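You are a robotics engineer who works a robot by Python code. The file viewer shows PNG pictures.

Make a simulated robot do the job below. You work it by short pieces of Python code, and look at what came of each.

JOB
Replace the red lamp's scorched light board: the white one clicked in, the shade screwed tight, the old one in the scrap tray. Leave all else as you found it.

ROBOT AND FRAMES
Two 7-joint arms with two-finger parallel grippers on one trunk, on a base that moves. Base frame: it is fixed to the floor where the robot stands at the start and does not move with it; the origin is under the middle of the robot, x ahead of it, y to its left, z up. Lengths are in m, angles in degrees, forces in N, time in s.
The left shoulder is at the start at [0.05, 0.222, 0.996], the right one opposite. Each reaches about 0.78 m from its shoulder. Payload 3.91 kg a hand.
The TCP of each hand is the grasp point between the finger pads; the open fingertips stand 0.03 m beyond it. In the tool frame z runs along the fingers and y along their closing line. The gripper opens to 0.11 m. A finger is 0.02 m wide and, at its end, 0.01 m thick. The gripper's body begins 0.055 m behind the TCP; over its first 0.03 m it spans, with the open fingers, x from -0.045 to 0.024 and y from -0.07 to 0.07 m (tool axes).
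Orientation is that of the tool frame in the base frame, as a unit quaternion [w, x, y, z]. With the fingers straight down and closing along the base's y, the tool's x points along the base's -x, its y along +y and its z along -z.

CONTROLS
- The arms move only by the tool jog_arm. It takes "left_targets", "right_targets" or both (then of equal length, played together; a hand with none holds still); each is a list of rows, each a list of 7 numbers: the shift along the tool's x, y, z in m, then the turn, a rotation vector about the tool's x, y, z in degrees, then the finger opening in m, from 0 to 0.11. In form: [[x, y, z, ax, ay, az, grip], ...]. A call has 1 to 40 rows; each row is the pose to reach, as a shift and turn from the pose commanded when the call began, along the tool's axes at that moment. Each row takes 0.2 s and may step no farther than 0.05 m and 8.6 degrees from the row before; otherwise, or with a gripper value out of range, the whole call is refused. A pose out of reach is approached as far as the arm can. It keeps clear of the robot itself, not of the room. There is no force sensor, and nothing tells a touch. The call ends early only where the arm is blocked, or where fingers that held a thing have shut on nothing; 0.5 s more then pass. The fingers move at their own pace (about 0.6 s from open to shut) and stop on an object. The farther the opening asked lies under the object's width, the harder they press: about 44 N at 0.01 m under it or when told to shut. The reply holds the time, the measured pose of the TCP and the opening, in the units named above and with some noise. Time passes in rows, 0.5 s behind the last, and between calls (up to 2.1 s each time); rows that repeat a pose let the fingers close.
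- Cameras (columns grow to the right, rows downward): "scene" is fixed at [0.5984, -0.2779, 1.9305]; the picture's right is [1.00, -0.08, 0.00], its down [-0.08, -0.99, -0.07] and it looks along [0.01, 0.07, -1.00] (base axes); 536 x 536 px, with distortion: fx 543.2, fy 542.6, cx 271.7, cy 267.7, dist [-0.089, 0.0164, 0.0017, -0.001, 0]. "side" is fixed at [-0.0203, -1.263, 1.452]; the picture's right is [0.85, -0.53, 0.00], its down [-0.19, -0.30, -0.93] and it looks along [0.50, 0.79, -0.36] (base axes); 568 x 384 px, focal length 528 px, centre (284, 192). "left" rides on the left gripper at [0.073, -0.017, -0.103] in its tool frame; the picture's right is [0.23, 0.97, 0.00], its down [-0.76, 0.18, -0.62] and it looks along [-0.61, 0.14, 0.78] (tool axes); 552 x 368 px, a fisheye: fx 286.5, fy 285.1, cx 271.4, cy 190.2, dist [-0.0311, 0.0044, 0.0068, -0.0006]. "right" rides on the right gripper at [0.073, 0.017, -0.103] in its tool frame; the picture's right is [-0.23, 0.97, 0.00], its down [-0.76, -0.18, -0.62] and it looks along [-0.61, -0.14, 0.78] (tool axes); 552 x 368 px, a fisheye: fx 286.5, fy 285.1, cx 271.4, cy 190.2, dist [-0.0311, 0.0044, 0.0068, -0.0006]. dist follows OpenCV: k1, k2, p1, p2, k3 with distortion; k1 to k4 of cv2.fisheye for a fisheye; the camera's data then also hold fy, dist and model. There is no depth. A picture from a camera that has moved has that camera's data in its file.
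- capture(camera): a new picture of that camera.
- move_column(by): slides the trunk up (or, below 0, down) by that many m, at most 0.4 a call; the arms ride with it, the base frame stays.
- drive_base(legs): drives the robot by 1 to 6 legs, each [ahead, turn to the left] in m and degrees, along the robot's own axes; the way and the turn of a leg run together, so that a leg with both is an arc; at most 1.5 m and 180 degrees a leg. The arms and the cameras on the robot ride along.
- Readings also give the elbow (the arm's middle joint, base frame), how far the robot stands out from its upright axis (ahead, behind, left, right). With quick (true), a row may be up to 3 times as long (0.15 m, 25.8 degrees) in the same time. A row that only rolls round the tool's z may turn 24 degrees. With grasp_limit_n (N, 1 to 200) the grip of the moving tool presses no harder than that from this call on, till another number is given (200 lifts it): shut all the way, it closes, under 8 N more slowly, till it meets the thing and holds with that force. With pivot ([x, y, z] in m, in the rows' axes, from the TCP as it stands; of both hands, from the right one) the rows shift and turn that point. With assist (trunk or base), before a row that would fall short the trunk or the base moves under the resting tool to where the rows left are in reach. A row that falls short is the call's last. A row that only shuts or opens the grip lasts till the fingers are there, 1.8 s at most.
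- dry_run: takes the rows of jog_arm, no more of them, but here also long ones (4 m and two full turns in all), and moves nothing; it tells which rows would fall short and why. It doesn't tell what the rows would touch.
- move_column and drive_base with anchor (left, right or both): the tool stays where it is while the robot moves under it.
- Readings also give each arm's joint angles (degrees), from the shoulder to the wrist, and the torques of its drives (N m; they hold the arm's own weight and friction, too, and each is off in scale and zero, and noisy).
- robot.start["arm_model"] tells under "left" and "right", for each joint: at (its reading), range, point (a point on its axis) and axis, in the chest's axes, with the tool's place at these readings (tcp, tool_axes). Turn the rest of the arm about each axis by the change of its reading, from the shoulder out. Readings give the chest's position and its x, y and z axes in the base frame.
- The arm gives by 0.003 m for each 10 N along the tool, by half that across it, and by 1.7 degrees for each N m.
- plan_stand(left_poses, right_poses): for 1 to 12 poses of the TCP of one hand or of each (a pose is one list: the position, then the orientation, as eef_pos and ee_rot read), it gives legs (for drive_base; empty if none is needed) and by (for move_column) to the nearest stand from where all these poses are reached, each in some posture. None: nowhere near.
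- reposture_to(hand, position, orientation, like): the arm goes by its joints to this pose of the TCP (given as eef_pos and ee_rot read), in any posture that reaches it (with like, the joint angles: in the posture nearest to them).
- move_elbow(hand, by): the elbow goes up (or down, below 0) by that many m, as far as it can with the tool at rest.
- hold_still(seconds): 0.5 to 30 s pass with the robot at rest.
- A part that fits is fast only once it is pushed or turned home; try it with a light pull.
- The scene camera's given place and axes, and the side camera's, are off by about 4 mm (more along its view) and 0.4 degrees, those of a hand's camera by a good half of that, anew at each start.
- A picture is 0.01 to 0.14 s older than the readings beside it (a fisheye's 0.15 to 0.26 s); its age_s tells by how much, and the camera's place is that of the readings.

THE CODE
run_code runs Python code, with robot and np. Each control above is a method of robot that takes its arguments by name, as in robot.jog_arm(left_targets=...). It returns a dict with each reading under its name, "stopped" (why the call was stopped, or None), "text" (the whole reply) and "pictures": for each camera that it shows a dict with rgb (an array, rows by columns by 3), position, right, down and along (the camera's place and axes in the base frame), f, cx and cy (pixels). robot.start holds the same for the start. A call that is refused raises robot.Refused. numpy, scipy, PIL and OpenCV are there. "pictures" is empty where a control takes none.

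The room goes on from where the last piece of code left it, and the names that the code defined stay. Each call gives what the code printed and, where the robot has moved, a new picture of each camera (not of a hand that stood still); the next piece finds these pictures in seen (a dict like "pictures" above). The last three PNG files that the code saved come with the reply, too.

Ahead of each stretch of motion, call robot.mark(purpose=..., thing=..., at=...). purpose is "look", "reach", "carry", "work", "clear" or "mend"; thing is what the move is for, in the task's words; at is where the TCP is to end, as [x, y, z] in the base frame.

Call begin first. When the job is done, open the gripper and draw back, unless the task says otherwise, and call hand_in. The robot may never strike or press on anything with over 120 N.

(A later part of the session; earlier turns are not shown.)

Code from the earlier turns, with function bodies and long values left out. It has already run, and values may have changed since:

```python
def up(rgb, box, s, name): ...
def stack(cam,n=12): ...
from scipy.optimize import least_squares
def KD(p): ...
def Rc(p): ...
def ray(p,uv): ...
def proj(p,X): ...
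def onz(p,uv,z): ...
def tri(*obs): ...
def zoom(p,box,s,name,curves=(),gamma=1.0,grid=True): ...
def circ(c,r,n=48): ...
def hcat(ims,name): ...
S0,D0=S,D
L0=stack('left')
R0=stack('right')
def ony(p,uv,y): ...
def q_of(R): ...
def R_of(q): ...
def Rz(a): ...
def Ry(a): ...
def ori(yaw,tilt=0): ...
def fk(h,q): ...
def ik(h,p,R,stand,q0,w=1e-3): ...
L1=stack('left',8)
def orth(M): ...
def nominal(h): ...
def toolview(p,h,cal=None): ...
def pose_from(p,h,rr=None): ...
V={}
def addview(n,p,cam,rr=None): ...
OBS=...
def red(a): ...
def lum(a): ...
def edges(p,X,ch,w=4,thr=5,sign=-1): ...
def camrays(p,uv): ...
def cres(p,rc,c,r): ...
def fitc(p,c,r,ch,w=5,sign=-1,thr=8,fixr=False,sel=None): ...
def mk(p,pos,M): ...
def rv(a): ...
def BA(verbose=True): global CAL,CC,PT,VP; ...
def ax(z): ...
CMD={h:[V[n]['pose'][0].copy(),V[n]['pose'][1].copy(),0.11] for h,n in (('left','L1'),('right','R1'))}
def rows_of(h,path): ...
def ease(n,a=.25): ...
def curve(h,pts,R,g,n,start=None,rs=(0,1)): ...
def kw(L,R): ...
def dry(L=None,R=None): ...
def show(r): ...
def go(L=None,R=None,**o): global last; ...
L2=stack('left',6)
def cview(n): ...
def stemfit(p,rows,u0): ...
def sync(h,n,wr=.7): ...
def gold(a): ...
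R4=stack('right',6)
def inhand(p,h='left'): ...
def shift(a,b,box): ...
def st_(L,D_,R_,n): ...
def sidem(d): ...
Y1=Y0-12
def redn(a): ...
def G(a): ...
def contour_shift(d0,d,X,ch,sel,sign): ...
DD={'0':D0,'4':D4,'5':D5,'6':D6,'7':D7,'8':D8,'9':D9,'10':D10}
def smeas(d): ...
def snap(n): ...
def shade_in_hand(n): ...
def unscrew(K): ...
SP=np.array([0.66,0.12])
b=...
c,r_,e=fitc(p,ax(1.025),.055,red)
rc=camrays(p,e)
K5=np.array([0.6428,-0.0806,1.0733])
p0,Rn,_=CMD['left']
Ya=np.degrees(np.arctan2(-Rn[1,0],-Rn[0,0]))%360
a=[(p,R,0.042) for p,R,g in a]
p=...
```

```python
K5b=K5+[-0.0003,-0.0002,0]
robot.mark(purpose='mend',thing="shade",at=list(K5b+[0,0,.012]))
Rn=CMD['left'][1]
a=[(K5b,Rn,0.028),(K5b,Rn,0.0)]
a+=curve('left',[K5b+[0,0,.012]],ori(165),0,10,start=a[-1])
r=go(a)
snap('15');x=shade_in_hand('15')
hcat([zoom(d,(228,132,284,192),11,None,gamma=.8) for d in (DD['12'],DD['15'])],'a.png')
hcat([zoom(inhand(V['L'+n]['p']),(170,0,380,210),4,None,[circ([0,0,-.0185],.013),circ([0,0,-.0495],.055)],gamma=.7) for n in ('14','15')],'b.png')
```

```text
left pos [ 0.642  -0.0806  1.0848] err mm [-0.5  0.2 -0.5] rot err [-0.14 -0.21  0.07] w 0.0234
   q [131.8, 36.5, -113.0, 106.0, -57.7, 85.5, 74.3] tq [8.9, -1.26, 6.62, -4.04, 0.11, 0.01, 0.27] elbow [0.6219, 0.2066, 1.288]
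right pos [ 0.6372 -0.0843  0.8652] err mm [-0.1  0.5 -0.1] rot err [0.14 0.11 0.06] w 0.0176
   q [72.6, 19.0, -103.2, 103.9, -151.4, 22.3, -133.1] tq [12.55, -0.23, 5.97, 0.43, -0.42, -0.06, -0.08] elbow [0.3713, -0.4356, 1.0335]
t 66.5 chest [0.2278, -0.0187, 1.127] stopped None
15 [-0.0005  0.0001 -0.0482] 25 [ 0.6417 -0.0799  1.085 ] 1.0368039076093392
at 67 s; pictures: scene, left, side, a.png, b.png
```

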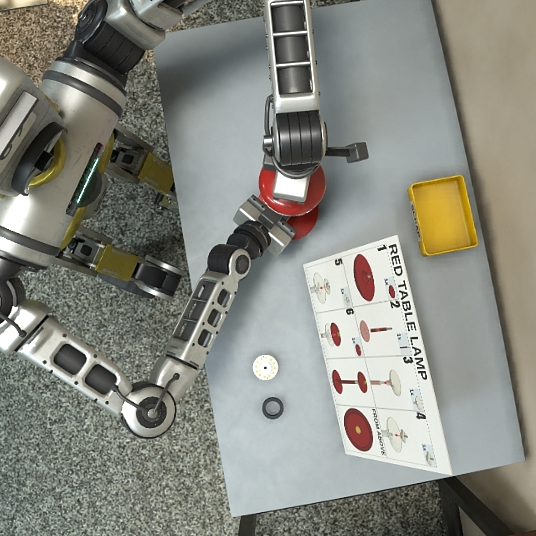

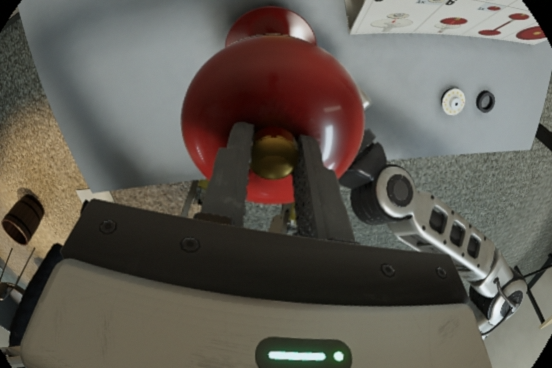

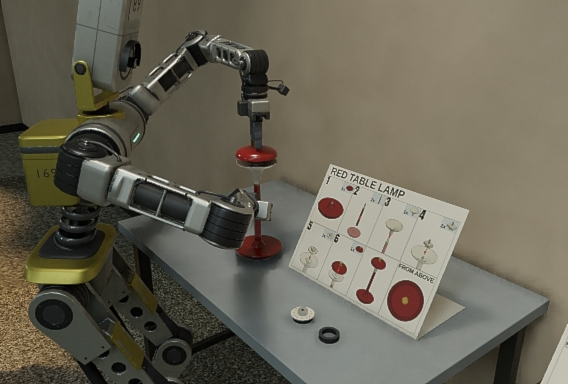

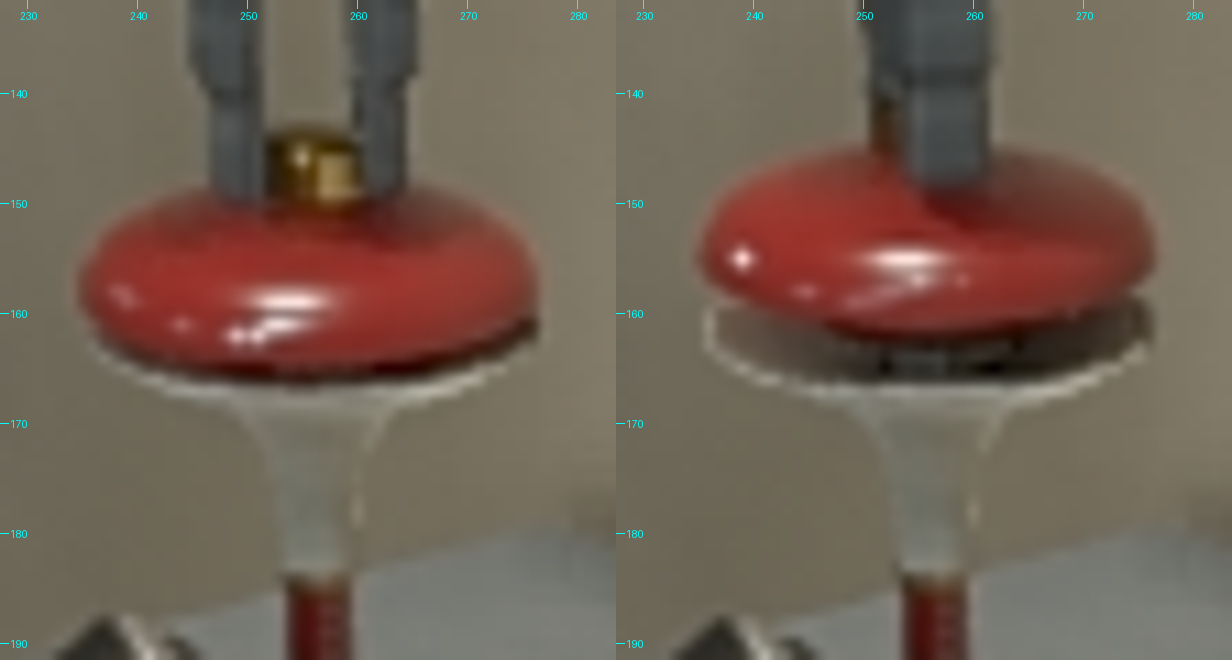

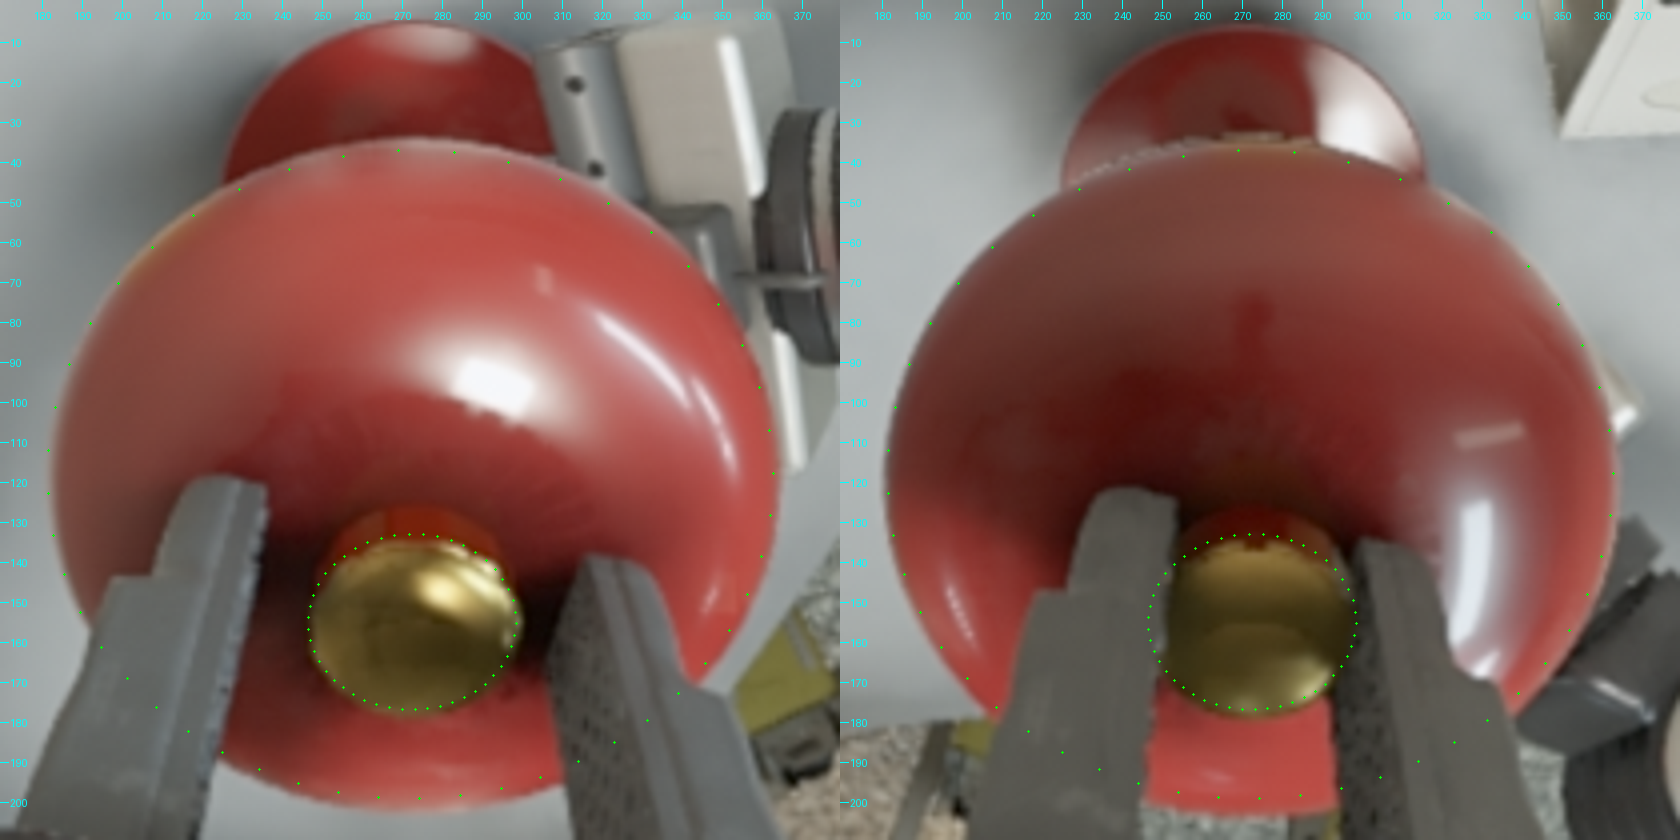

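```python
robot.mark(purpose='carry',thing="shade",at=[0.66,0.12,0.795])
r=go(curve('left',[K5b+[0,0,.042]],ori(180),0,9))
snap('16');x=shade_in_hand('16')
hcat([zoom(DD['16'],(228,122,284,192),12,None,gamma=.8),zoom(inhand(V['L16']['p']),(170,0,380,210),4,None,[circ([0,0,-.0185],.013),circ([0,0,-.0495],.055)],gamma=.7)],'a.png')
```

```text
left pos [ 0.6425 -0.0815  1.1154] err mm [-0.  -0.7  0.1] rot err [-0.23 -0.23 -0.23] w 0.0234
   q [135.6, 35.4, -113.1, 102.8, -53.9, 88.3, 87.0] tq [8.56, -1.01, 5.96, -3.76, 0.04, -0.07, 0.25] elbow [0.6099, 0.2045, 1.303]
right pos [ 0.6373 -0.0843  0.8651] err mm [ 0.   0.5 -0.2] rot err [0.14 0.11 0.06] w 0.0176
   q [72.6, 19.0, -103.2, 103.9, -151.5, 22.3, -133.2] tq [12.44, -0.5, 6.0, 0.37, -0.42, -0.08, -0.07] elbow [0.3713, -0.4356, 1.0335]
t 68.8 chest [0.2278, -0.0187, 1.127] stopped None
16 [-0.0001  0.0001 -0.0483] 21 [ 0.6422 -0.0807  1.1161] 1.0678259258258864
at 69 s; pictures: scene, left, side, a.png
```

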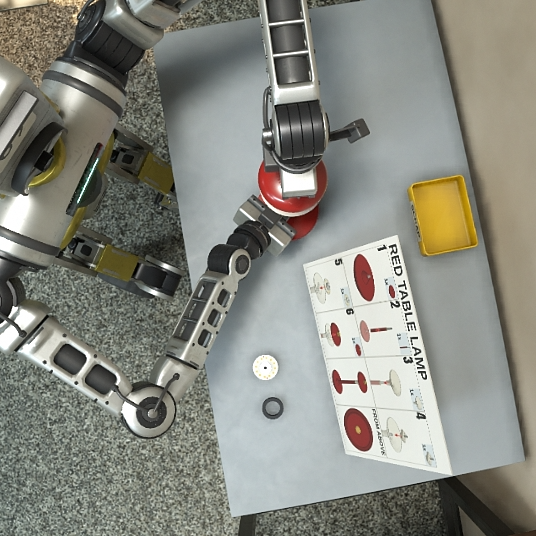

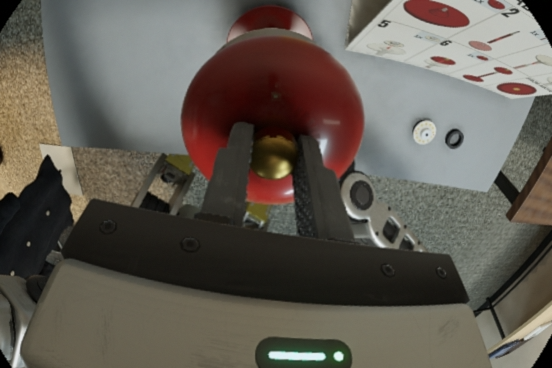

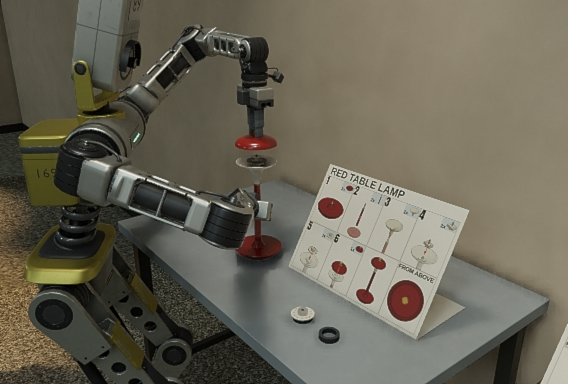

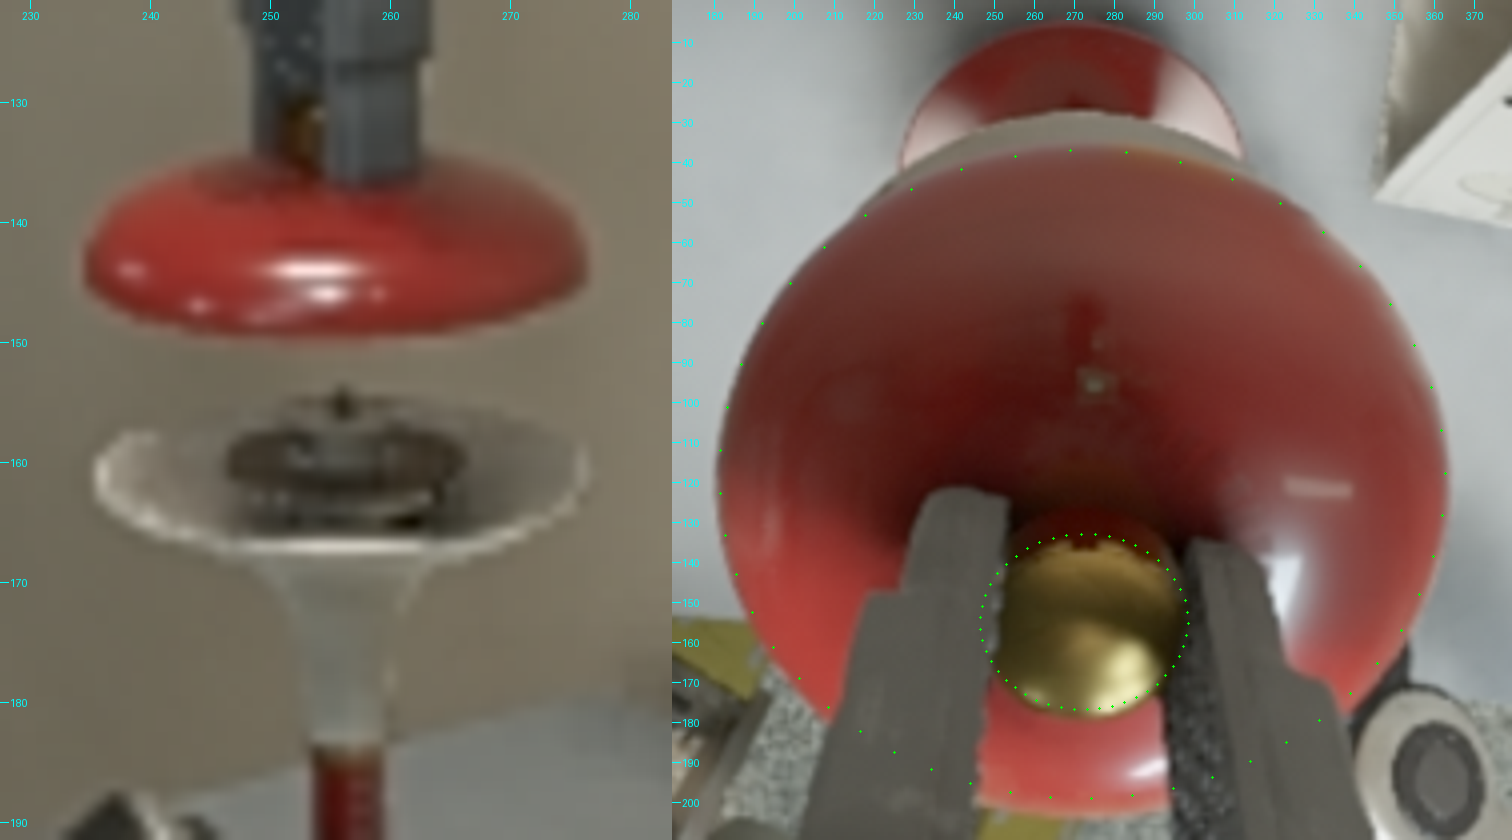

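```python
robot.mark(purpose='carry',thing="shade",at=[0.66,0.12,0.793])
p0=CMD['left'][0].copy()
b=curve('left',[p0+[0,0.06,.02],[0.66,0.14,1.14],[0.66,0.12,1.0],np.r_[SP,0.88]],ori(150),0,20)
print(np.array([x[0] for x in b])[4:14])
r=go(b)
snap('17');shade_in_hand('17');S17=stack('scene',10)
hcat([zoom(S17,(250,145,330,225),10,None),zoom(DD['17'],(228,138,284,192),14,None)],'a.png')
zoom(V['R17']['p'],(260,20,460,220),5,'b.png')
```

```text
[[ 0.6448 -0.0288  1.1239]
 [ 0.6466 -0.0048  1.1233]
 [ 0.6486  0.0191  1.1194]
 [ 0.6507  0.0417  1.1121]
 [ 0.6527  0.0621  1.101 ]
 [ 0.6545  0.0798  1.086 ]
 [ 0.6562  0.0942  1.0673]
 [ 0.6575  0.1053  1.045 ]
 [ 0.6585  0.113   1.0194]
 [ 0.6593  0.1178  0.991 ]]
left pos [0.6604 0.1199 0.8787] err mm [ 0.4 -0.1 -1.3] rot err [0.  0.  0.2] w 0.0234
   q [110.4, 81.7, -124.3, 128.3, -96.6, 77.2, 44.5] tq [5.54, -2.46, 6.3, 0.79, 0.08, 0.03, 0.36] elbow [0.5678, 0.3869, 1.1343]
right pos [ 0.6373 -0.0844  0.8651] err mm [ 0.   0.4 -0.2] rot err [0.08 0.08 0.15] w 0.0176
   q [72.7, 19.0, -103.2, 104.0, -151.4, 22.4, -133.1] tq [12.25, -0.77, 6.11, 0.58, -0.47, -0.17, -0.01] elbow [0.3713, -0.4356, 1.0335]
t 73.0 chest [0.2288, -0.019, 1.1244] stopped None
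17 [-0.0006 -0.0001 -0.0498] 35 [0.6599 0.1197 0.8789] 0.8291169221311504
at 73 s; pictures: scene, left, side, a.png, b.png
```

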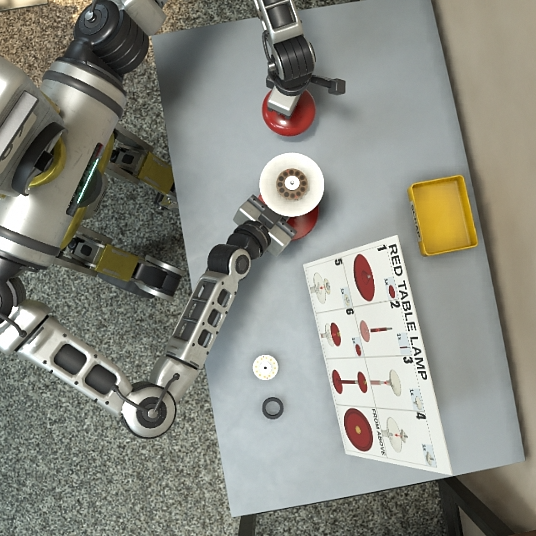

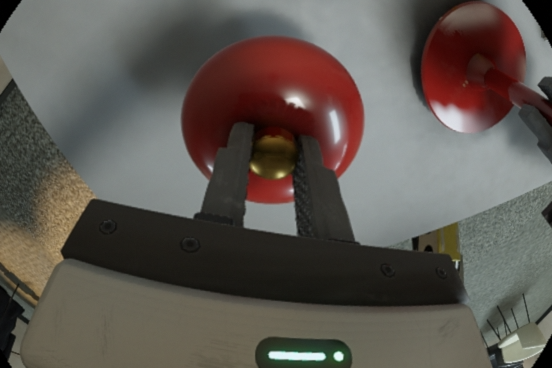

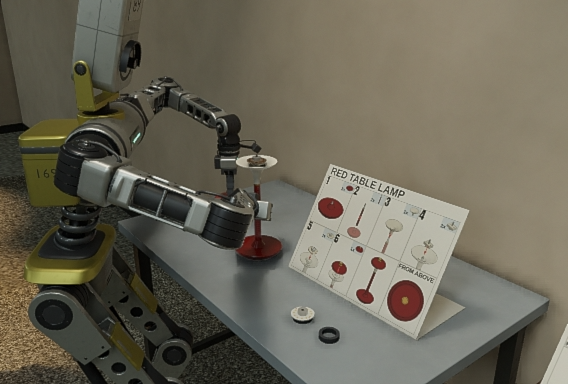

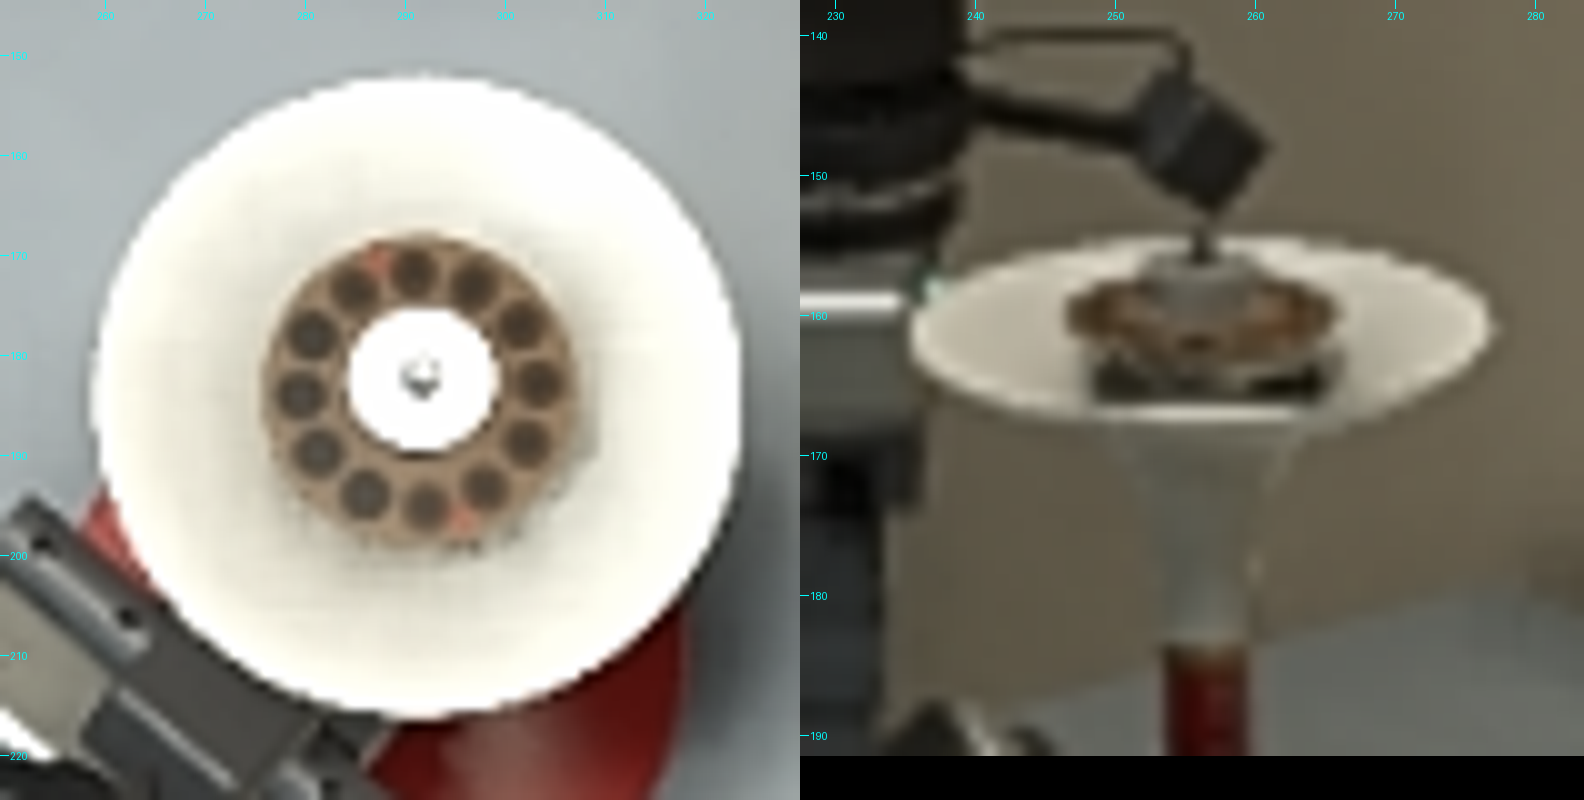

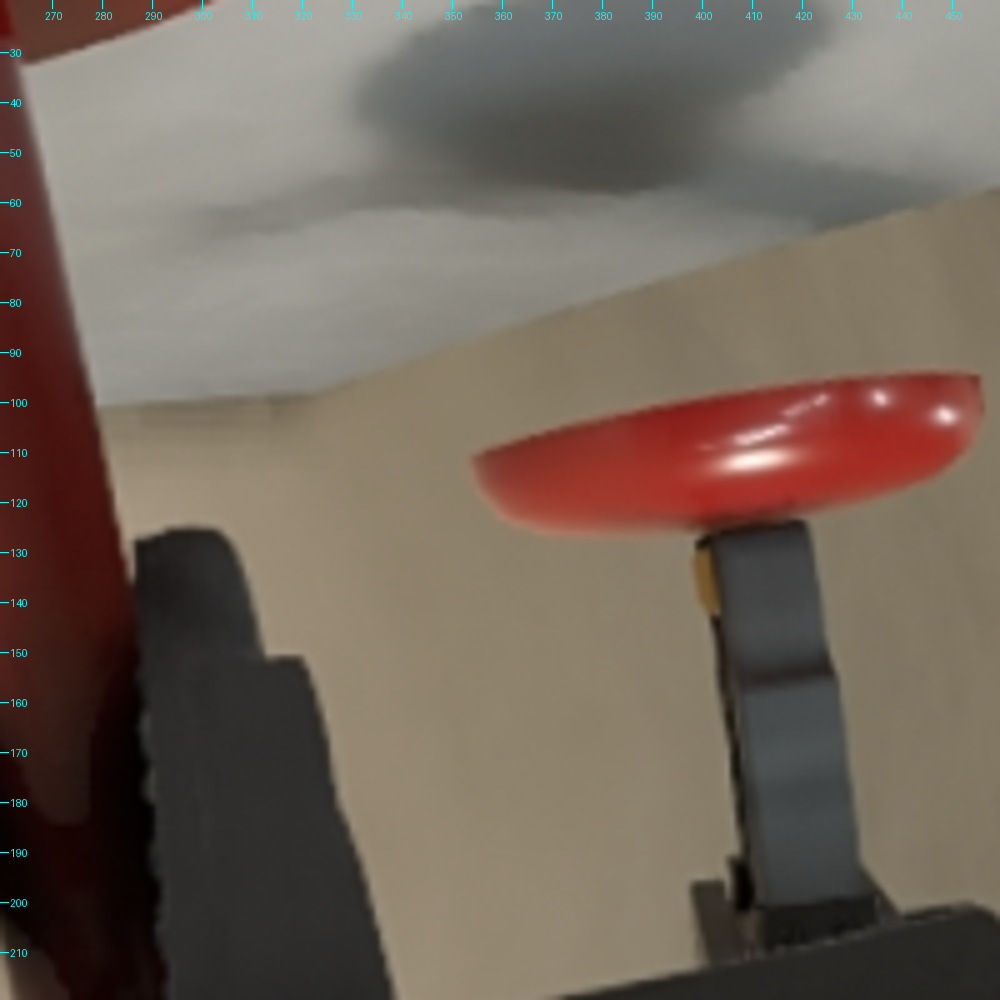

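```python
pr=cview('R17');t=V['L17']['pose'][0]
zoom(pr,(340,80,470,150),10,'a.png',[circ(t+[0,0,-.056],.055),circ(t+[0,0,-.03],.02)])
hcat([zoom(L1,(445,100,485,140),12,None),zoom(L2,(512,50,552,90),12,None),zoom(V['R17']['p'],(305,80,345,120),12,None),zoom(D0,(258,160,298,200),12,None)],'b.png')
hcat([zoom(S0,(135,15,175,55),12,None),zoom(D0,(100,200,140,240),12,None),zoom(L0,(365,10,405,50),12,None),zoom(R0,(495,10,535,50),12,None)],'c.png')
```

```text
at 73 s; pictures: a.png, b.png, c.png
```

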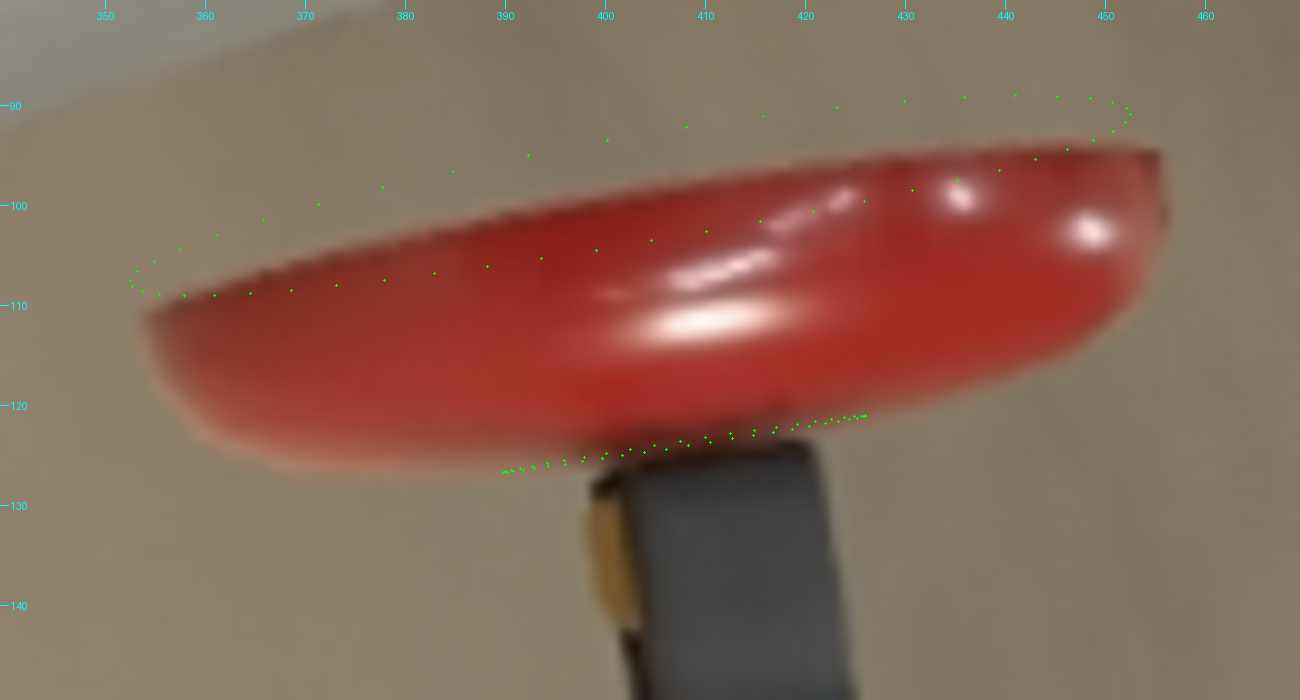

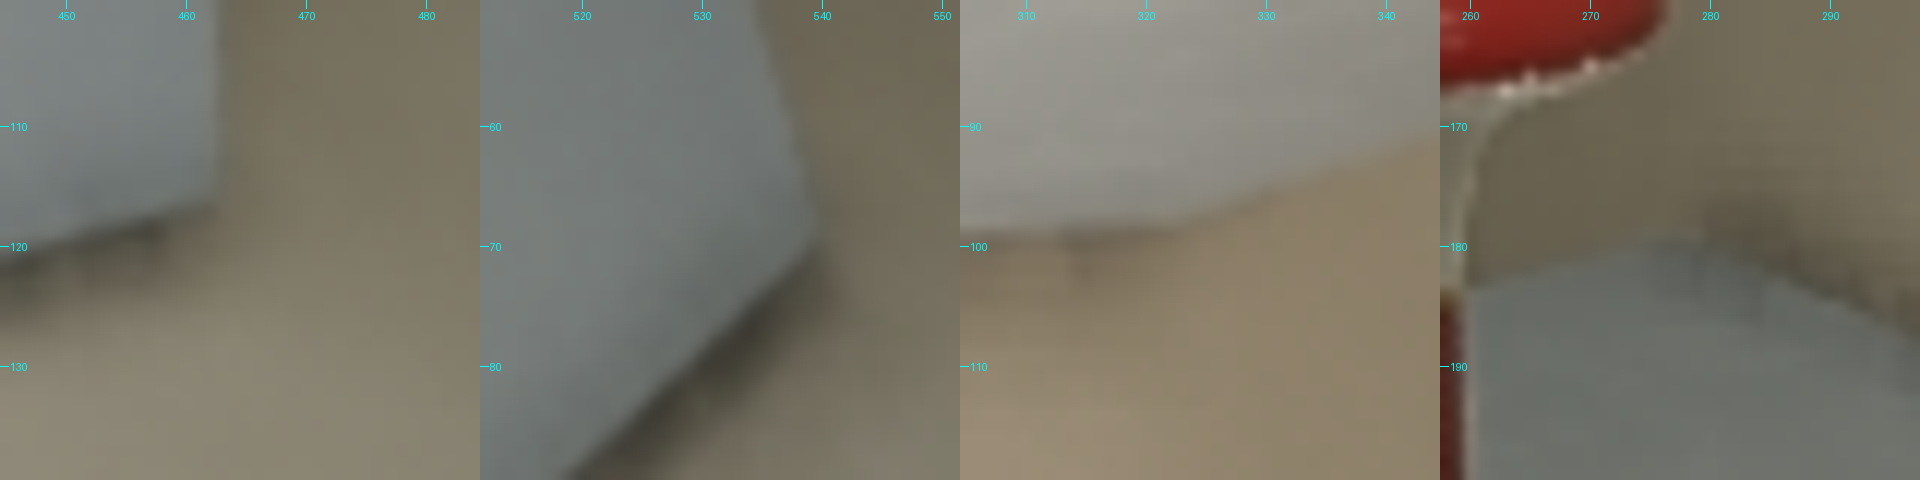

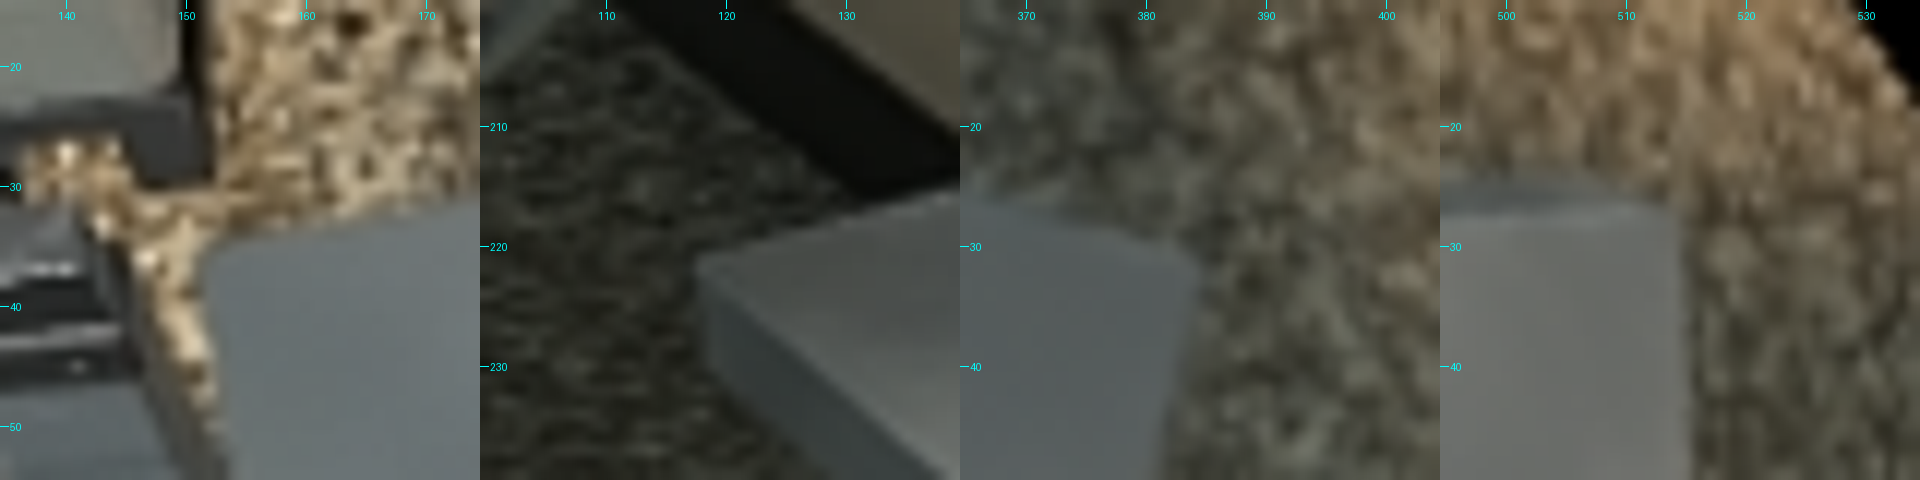

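```python
OBS['tFL']={'L1':(462.6,116.3),'L2':(539.9,69.8),'R17':(323,98.3),'D':(277.5,179)}
OBS['tNL']={'S':(150.8,35.2),'D':(117,221.2),'L0':(384.8,31.3),'R0':(514.6,26.6)}
Vall=V
V={k:Vall[k] for k in ('S','D','L0','R0','L1','R1','L2','R17')}
BA()
V=Vall
```

```text
left [ 0.1 -0.2 -0.2 -0.3 -0.   0.2  0.1  0.3]
right [-0.3 -0.2  0.5  0.1  0.   0.3 -0.2 -0.1]
[[-0.0035  0.0015  0.0028  0.0076  0.0023  0.0025]
 [ 0.0009  0.0019  0.0006  0.0053 -0.0019 -0.0054]
 [-0.0012 -0.0004 -0.0011  0.0027 -0.0009 -0.0008]
 [ 0.     -0.0007  0.0003 -0.0039  0.0015 -0.0004]] [0.0096 0.0555 0.0299]
{'hole': array([ 0.5669, -0.4151,  0.7606]), 'cBL': array([ 0.6663, -0.1997,  0.7426]), 'cBR': array([ 0.7248, -0.6176,  0.7411]), 'cTL': array([ 0.8173, -0.1788,  1.0031]), 'cTR': array([ 0.8755, -0.5961,  1.0016]), 'gold': array([ 0.7485, -0.5537,  0.7975]), 'ring': array([ 0.5758, -0.5047,  0.7426]), 'knobc': array([ 0.6417, -0.079 ,  1.047 ]), 'tFL': array([1.018 , 0.4211, 0.7376]), 'tNL': array([0.3628, 0.3563, 0.7397])}
{'base': array([ 0.6409, -0.0786,  0.76  ,  0.0682]), 'shade': array([ 0.6409, -0.0785,  1.0221,  0.0548]), 'knob': array([ 0.6414, -0.0788,  1.0526,  0.0129])}
sd [0.0007 0.0006 0.0014 0.0002 0.0005 0.0004 0.0012 0.0002 0.0005 0.0004 0.001  0.0001 0.0001 0.0003 0.0005]
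at 73 s; pictures: none, as the robot has not moved
```

```python
PD=np.r_[SP,0.7915]
robot.mark(purpose='carry',thing="shade",at=list(PD))
r=go(curve('left',[PD+[0,0,.015],PD],None,0,9))
snap('18');shade_in_hand('18')
pr=cview('R17');t=V['L18']['pose'][0];pr['rgb']=V['R18']['p']['rgb']
zoom(pr,(310,0,460,90),8,'a.png',[circ(t+[0,0,-.053],.055)])
pS=mk(S17,*CAL['scene']);pD=mk(DD['17'],*CAL['side'])
print('pin top',tri((pS,(291.7,181.5)),(pD,(256.1,153.8))),'hub top',tri((pS,(291.7,182.2)),(pD,(256.1,156.2))),'disc',tri((pS,(291.5,183.5)),(pD,(256.1,159.6))),'dish',tri((pS,(291.1,184.1)),(pD,(256.2,161))))
m1,m2=onz(pS,(287.5,170.7),1.02),onz(pS,(295.6,196.4),1.02);print(m1,m2,np.degrees(np.arctan2(*(m1-m2)[[1,0]])))
m1,m2=onz(pS,(263,356.2),.752),onz(pS,(266.8,377.6),.752);print(m1,m2,np.degrees(np.arctan2(*(m1-m2)[[1,0]])))
print(np.linalg.norm(onz(pS,(284.2,182.3),1.028)-onz(pS,(299.3,182.3),1.028)),np.linalg.norm(onz(pS,(275.5,183.5),1.02)-onz(pS,(307.5,183.5),1.02)))
for uv in [(410.3,183.7),(462.3,173.8),(478.3,245.5),(425.7,256)]: print(onz(pS,uv,0.773).round(3))
```

```text
left pos [0.6599 0.1197 0.7918] err mm [-0.1 -0.3  0.3] rot err [ 0.11 -0.03  0.2 ] w 0.0234
   q [91.5, 76.2, -123.0, 121.8, -107.6, 63.5, 47.7] tq [5.79, 0.1, 5.8, 0.89, 0.03, -0.08, 0.23] elbow [0.5854, 0.3653, 1.116]
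right pos [ 0.6373 -0.0844  0.8651] err mm [ 0.   0.4 -0.2] rot err [0.05 0.07 0.01] w 0.0176
   q [72.6, 19.0, -103.2, 104.0, -151.4, 22.4, -133.2] tq [12.78, -1.22, 5.98, 0.71, -0.31, -0.13, -0.01] elbow [0.3713, -0.4356, 1.0335]
t 75.1 chest [0.2286, -0.019, 1.1246] stopped None
18 [-0.0007 -0.0003 -0.0496] 41 [0.6605 0.1205 0.7927] 0.7431396883999872
pin top (array([ 0.6427, -0.0802,  1.0344]), [0.0005, 0.0005]) hub top (array([ 0.6429, -0.0798,  1.0275]), [0.0004, 0.0004]) disc (array([ 0.6428, -0.0799,  1.018 ]), [0.0003, 0.0003]) dish (array([ 0.6425, -0.0802,  1.0142]), [0.0006, 0.0006])
[ 0.6375 -0.0576  1.02  ] [ 0.6475 -0.1029  1.02  ] 102.43176476006158
[ 0.5645 -0.3918  0.752 ] [ 0.5691 -0.4381  0.752 ] 95.58356238204915
0.02539855503808279 0.05429451226435579
[ 0.913 -0.046  0.773]
[ 1.03  -0.032  0.773]
[ 1.048 -0.192  0.773]
[ 0.93  -0.206  0.773]
at 75 s; pictures: scene, left, side, a.png
```

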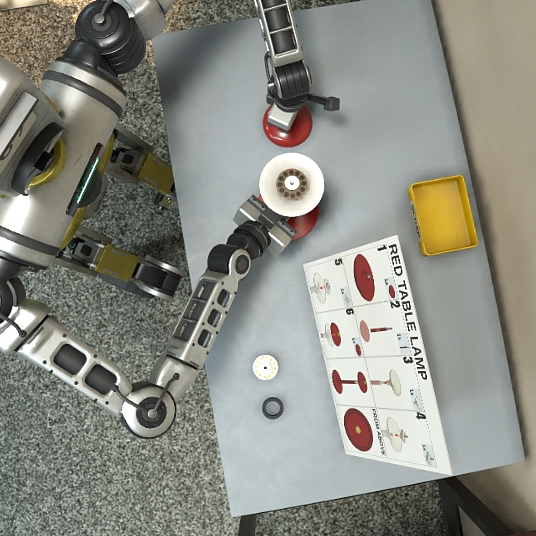

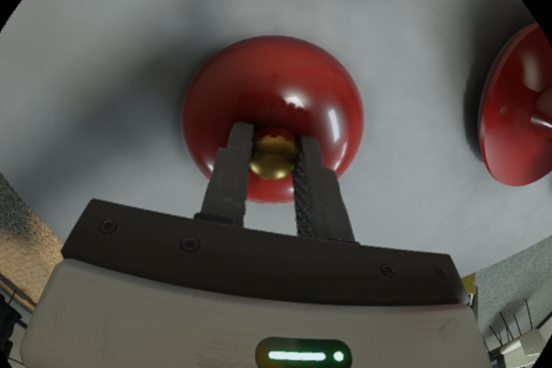

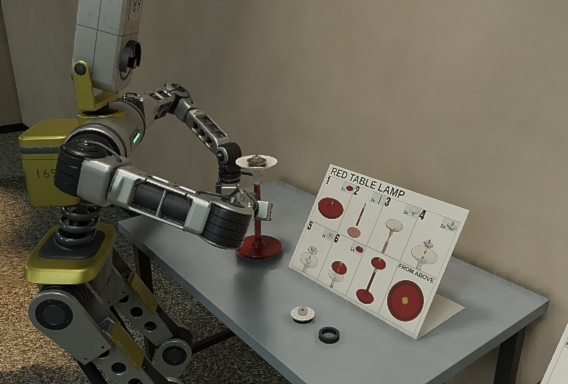

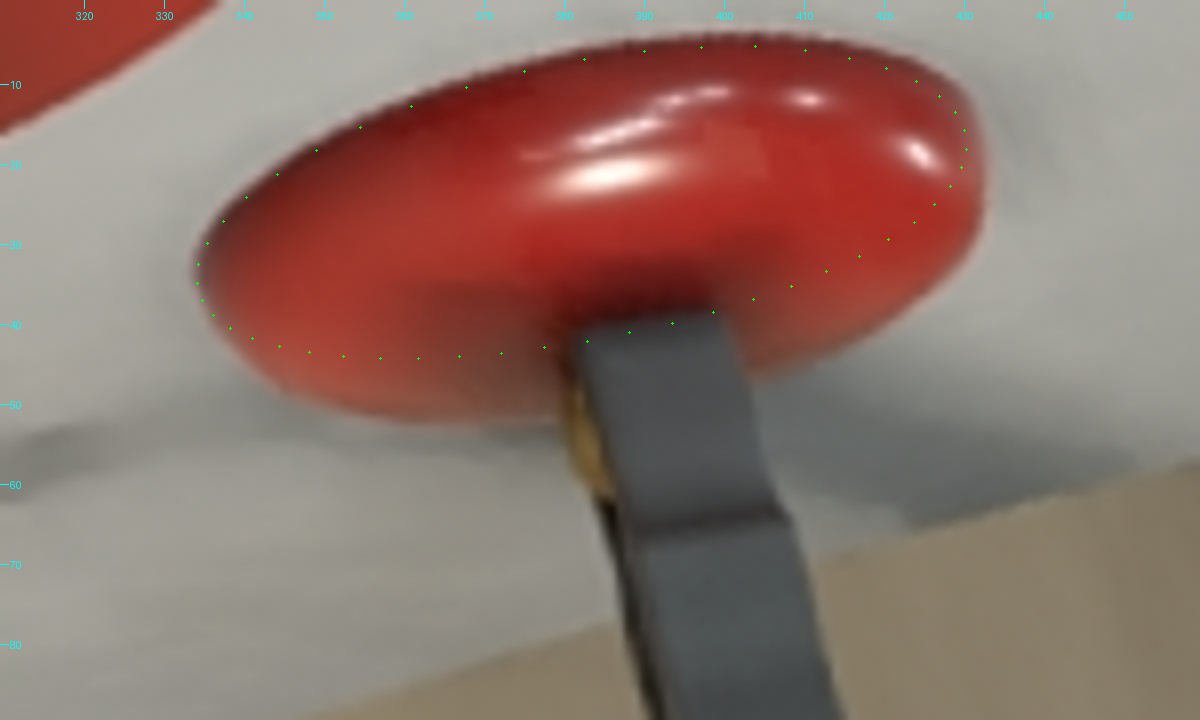

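```python
AX=np.array([0.6425,-0.0803])
Rn=CMD['left'][1]
robot.mark(purpose='reach',thing="scorched light board",at=list(ax(1.0505)))
a=[(PD,Rn,0.044)]
b=curve('left',[PD+[0,0,.2],[0.66,0.12,1.15],ax(1.16),ax(1.08)],Rn,0.044,20,start=a[-1])
print(np.array([x[0] for x in b])[6:16])
r=go(a+b)
snap('19')
pl=cview('L19')
zoom(pl,(185,25,360,195),6,'a.png',[circ(ax(1.0275),.0122),circ(ax(1.019),.027),circ(ax(1.0142),.055),[ax(1.0344)]])
zoom(V['R19']['p'],(310,0,460,90),6,'b.png')
```

```text
[[ 0.6585  0.1032  0.9989]
 [ 0.6575  0.0914  1.0332]
 [ 0.6562  0.076   1.0624]
 [ 0.6545  0.0574  1.0861]
 [ 0.6527  0.0362  1.1041]
 [ 0.6507  0.0131  1.1162]
 [ 0.6486 -0.0105  1.1224]
 [ 0.6466 -0.0334  1.1228]
 [ 0.6448 -0.0539  1.1174]
 [ 0.6435 -0.0685  1.1077]]
left pos [ 0.6427 -0.082   1.0786] err mm [ 0.2 -1.7 -1.4] rot err [0.14 0.08 0.23] w 0.0445
   q [118.6, 39.2, -97.3, 106.4, -65.7, 94.5, 64.8] tq [9.14, -0.5, 6.95, -2.62, 0.02, -0.04, 0.25] elbow [0.6444, 0.2082, 1.2381]
right pos [ 0.6373 -0.0844  0.8651] err mm [ 0.   0.4 -0.2] rot err [0.05 0.07 0.01] w 0.0176
   q [72.7, 19.0, -103.2, 104.0, -151.4, 22.5, -133.2] tq [12.29, -0.67, 6.05, 0.82, -0.46, -0.28, -0.05] elbow [0.3713, -0.4356, 1.0335]
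t 79.8 chest [0.2288, -0.019, 1.1243] stopped None
at 80 s; pictures: scene, left, side, a.png, b.png
```

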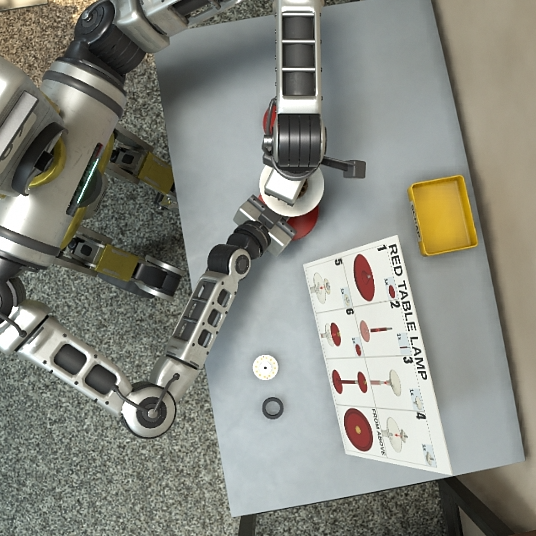

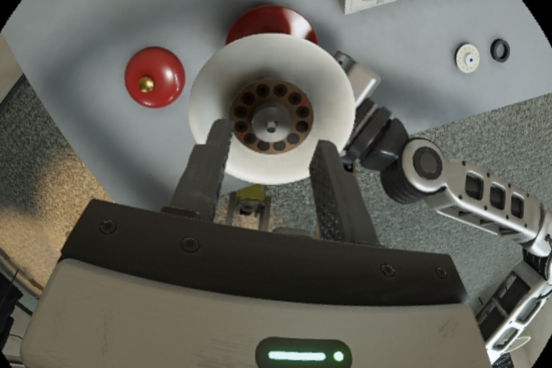

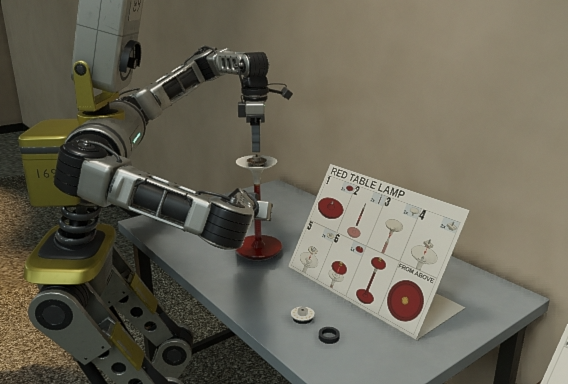

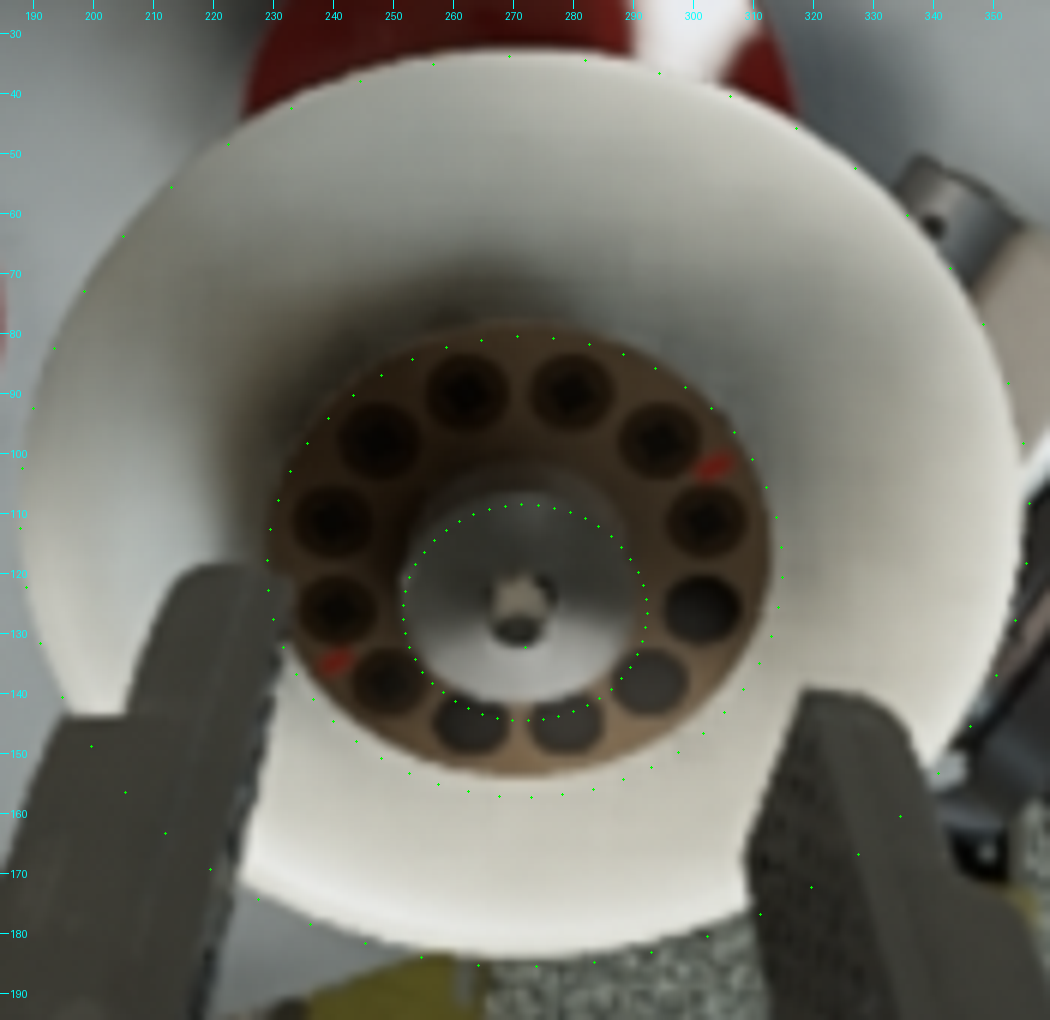

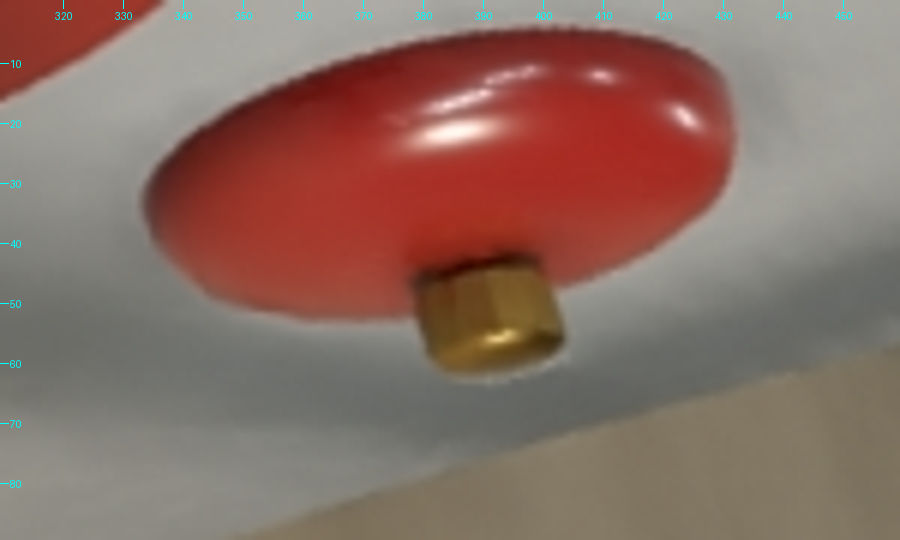

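```python
def fit3(p,c,r,ch,sign,thr=6,w=4,sel=None):
    c,r_,e=fitc(p,c,r,ch,w=w,sign=sign,thr=thr,sel=sel);rc=camrays(p,e)
    return least_squares(lambda x:cres(p,rc,x,r),c,loss='cauchy',f_scale=.4,x_scale=.001).x
for nm,z,r0,sg in (('dish',1.0145,.055,-1),('disc',1.018,.027,1),('hub',1.027,.0118,-1)):
    cs,rs,_=fitc(pS,ax(z),r0,lum,w=3,sign=sg,thr=6);cl,rl,e=fitc(pl,ax(z),r0,(lambda a:np.asarray(a,float)[...,2]),w=4,sign=sg,thr=4)
    print(nm,cs,round(rs,5),cl,round(rl,5),len(e))
for z in (1.032,1.034):print(onz(pl,(270.4,129.5),z))
m1,m2=onz(pl,(240.4,134.8),1.018),onz(pl,(303.2,102.2),1.018);print(m1,m2,(m1+m2)/2,np.degrees(np.arctan2(*(m1-m2)[[1,0]])))
print(V['L19']['pose'][0]-CMD['left'][0])
t=V['L19']['pose'][0]
zoom(mk(DD['19'],*CAL['side']),(230,135,282,175),22,'a.png',[circ(ax(1.027),.0118,24),circ(ax(1.018),.027),[ax(1.034)],[t+CMD['left'][1]@np.array([x,y,.03]) for x in(-.01,0,.01) for y in(-.032,-.022,.022,.032)]])
```

```text
dish [ 0.6424 -0.0799  1.0145] 0.05553 [ 0.6439 -0.0802  1.0145] 0.05451 48
disc [ 0.6424 -0.0788  1.018 ] 0.02589 [ 0.644  -0.0802  1.018 ] 0.02637 63
hub [ 0.6426 -0.0797  1.027 ] 0.01241 [ 0.644  -0.0801  1.027 ] 0.01193 64
[ 0.6434 -0.0796  1.032 ]
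[ 0.6444 -0.0799  1.034 ]
[ 0.6387 -0.0578  1.018 ] [ 0.6494 -0.1022  1.018 ] [ 0.6441 -0.08    1.018 ] 103.57160902917215
[-0.0001 -0.0003 -0.0009]
at 80 s; pictures: a.png
```

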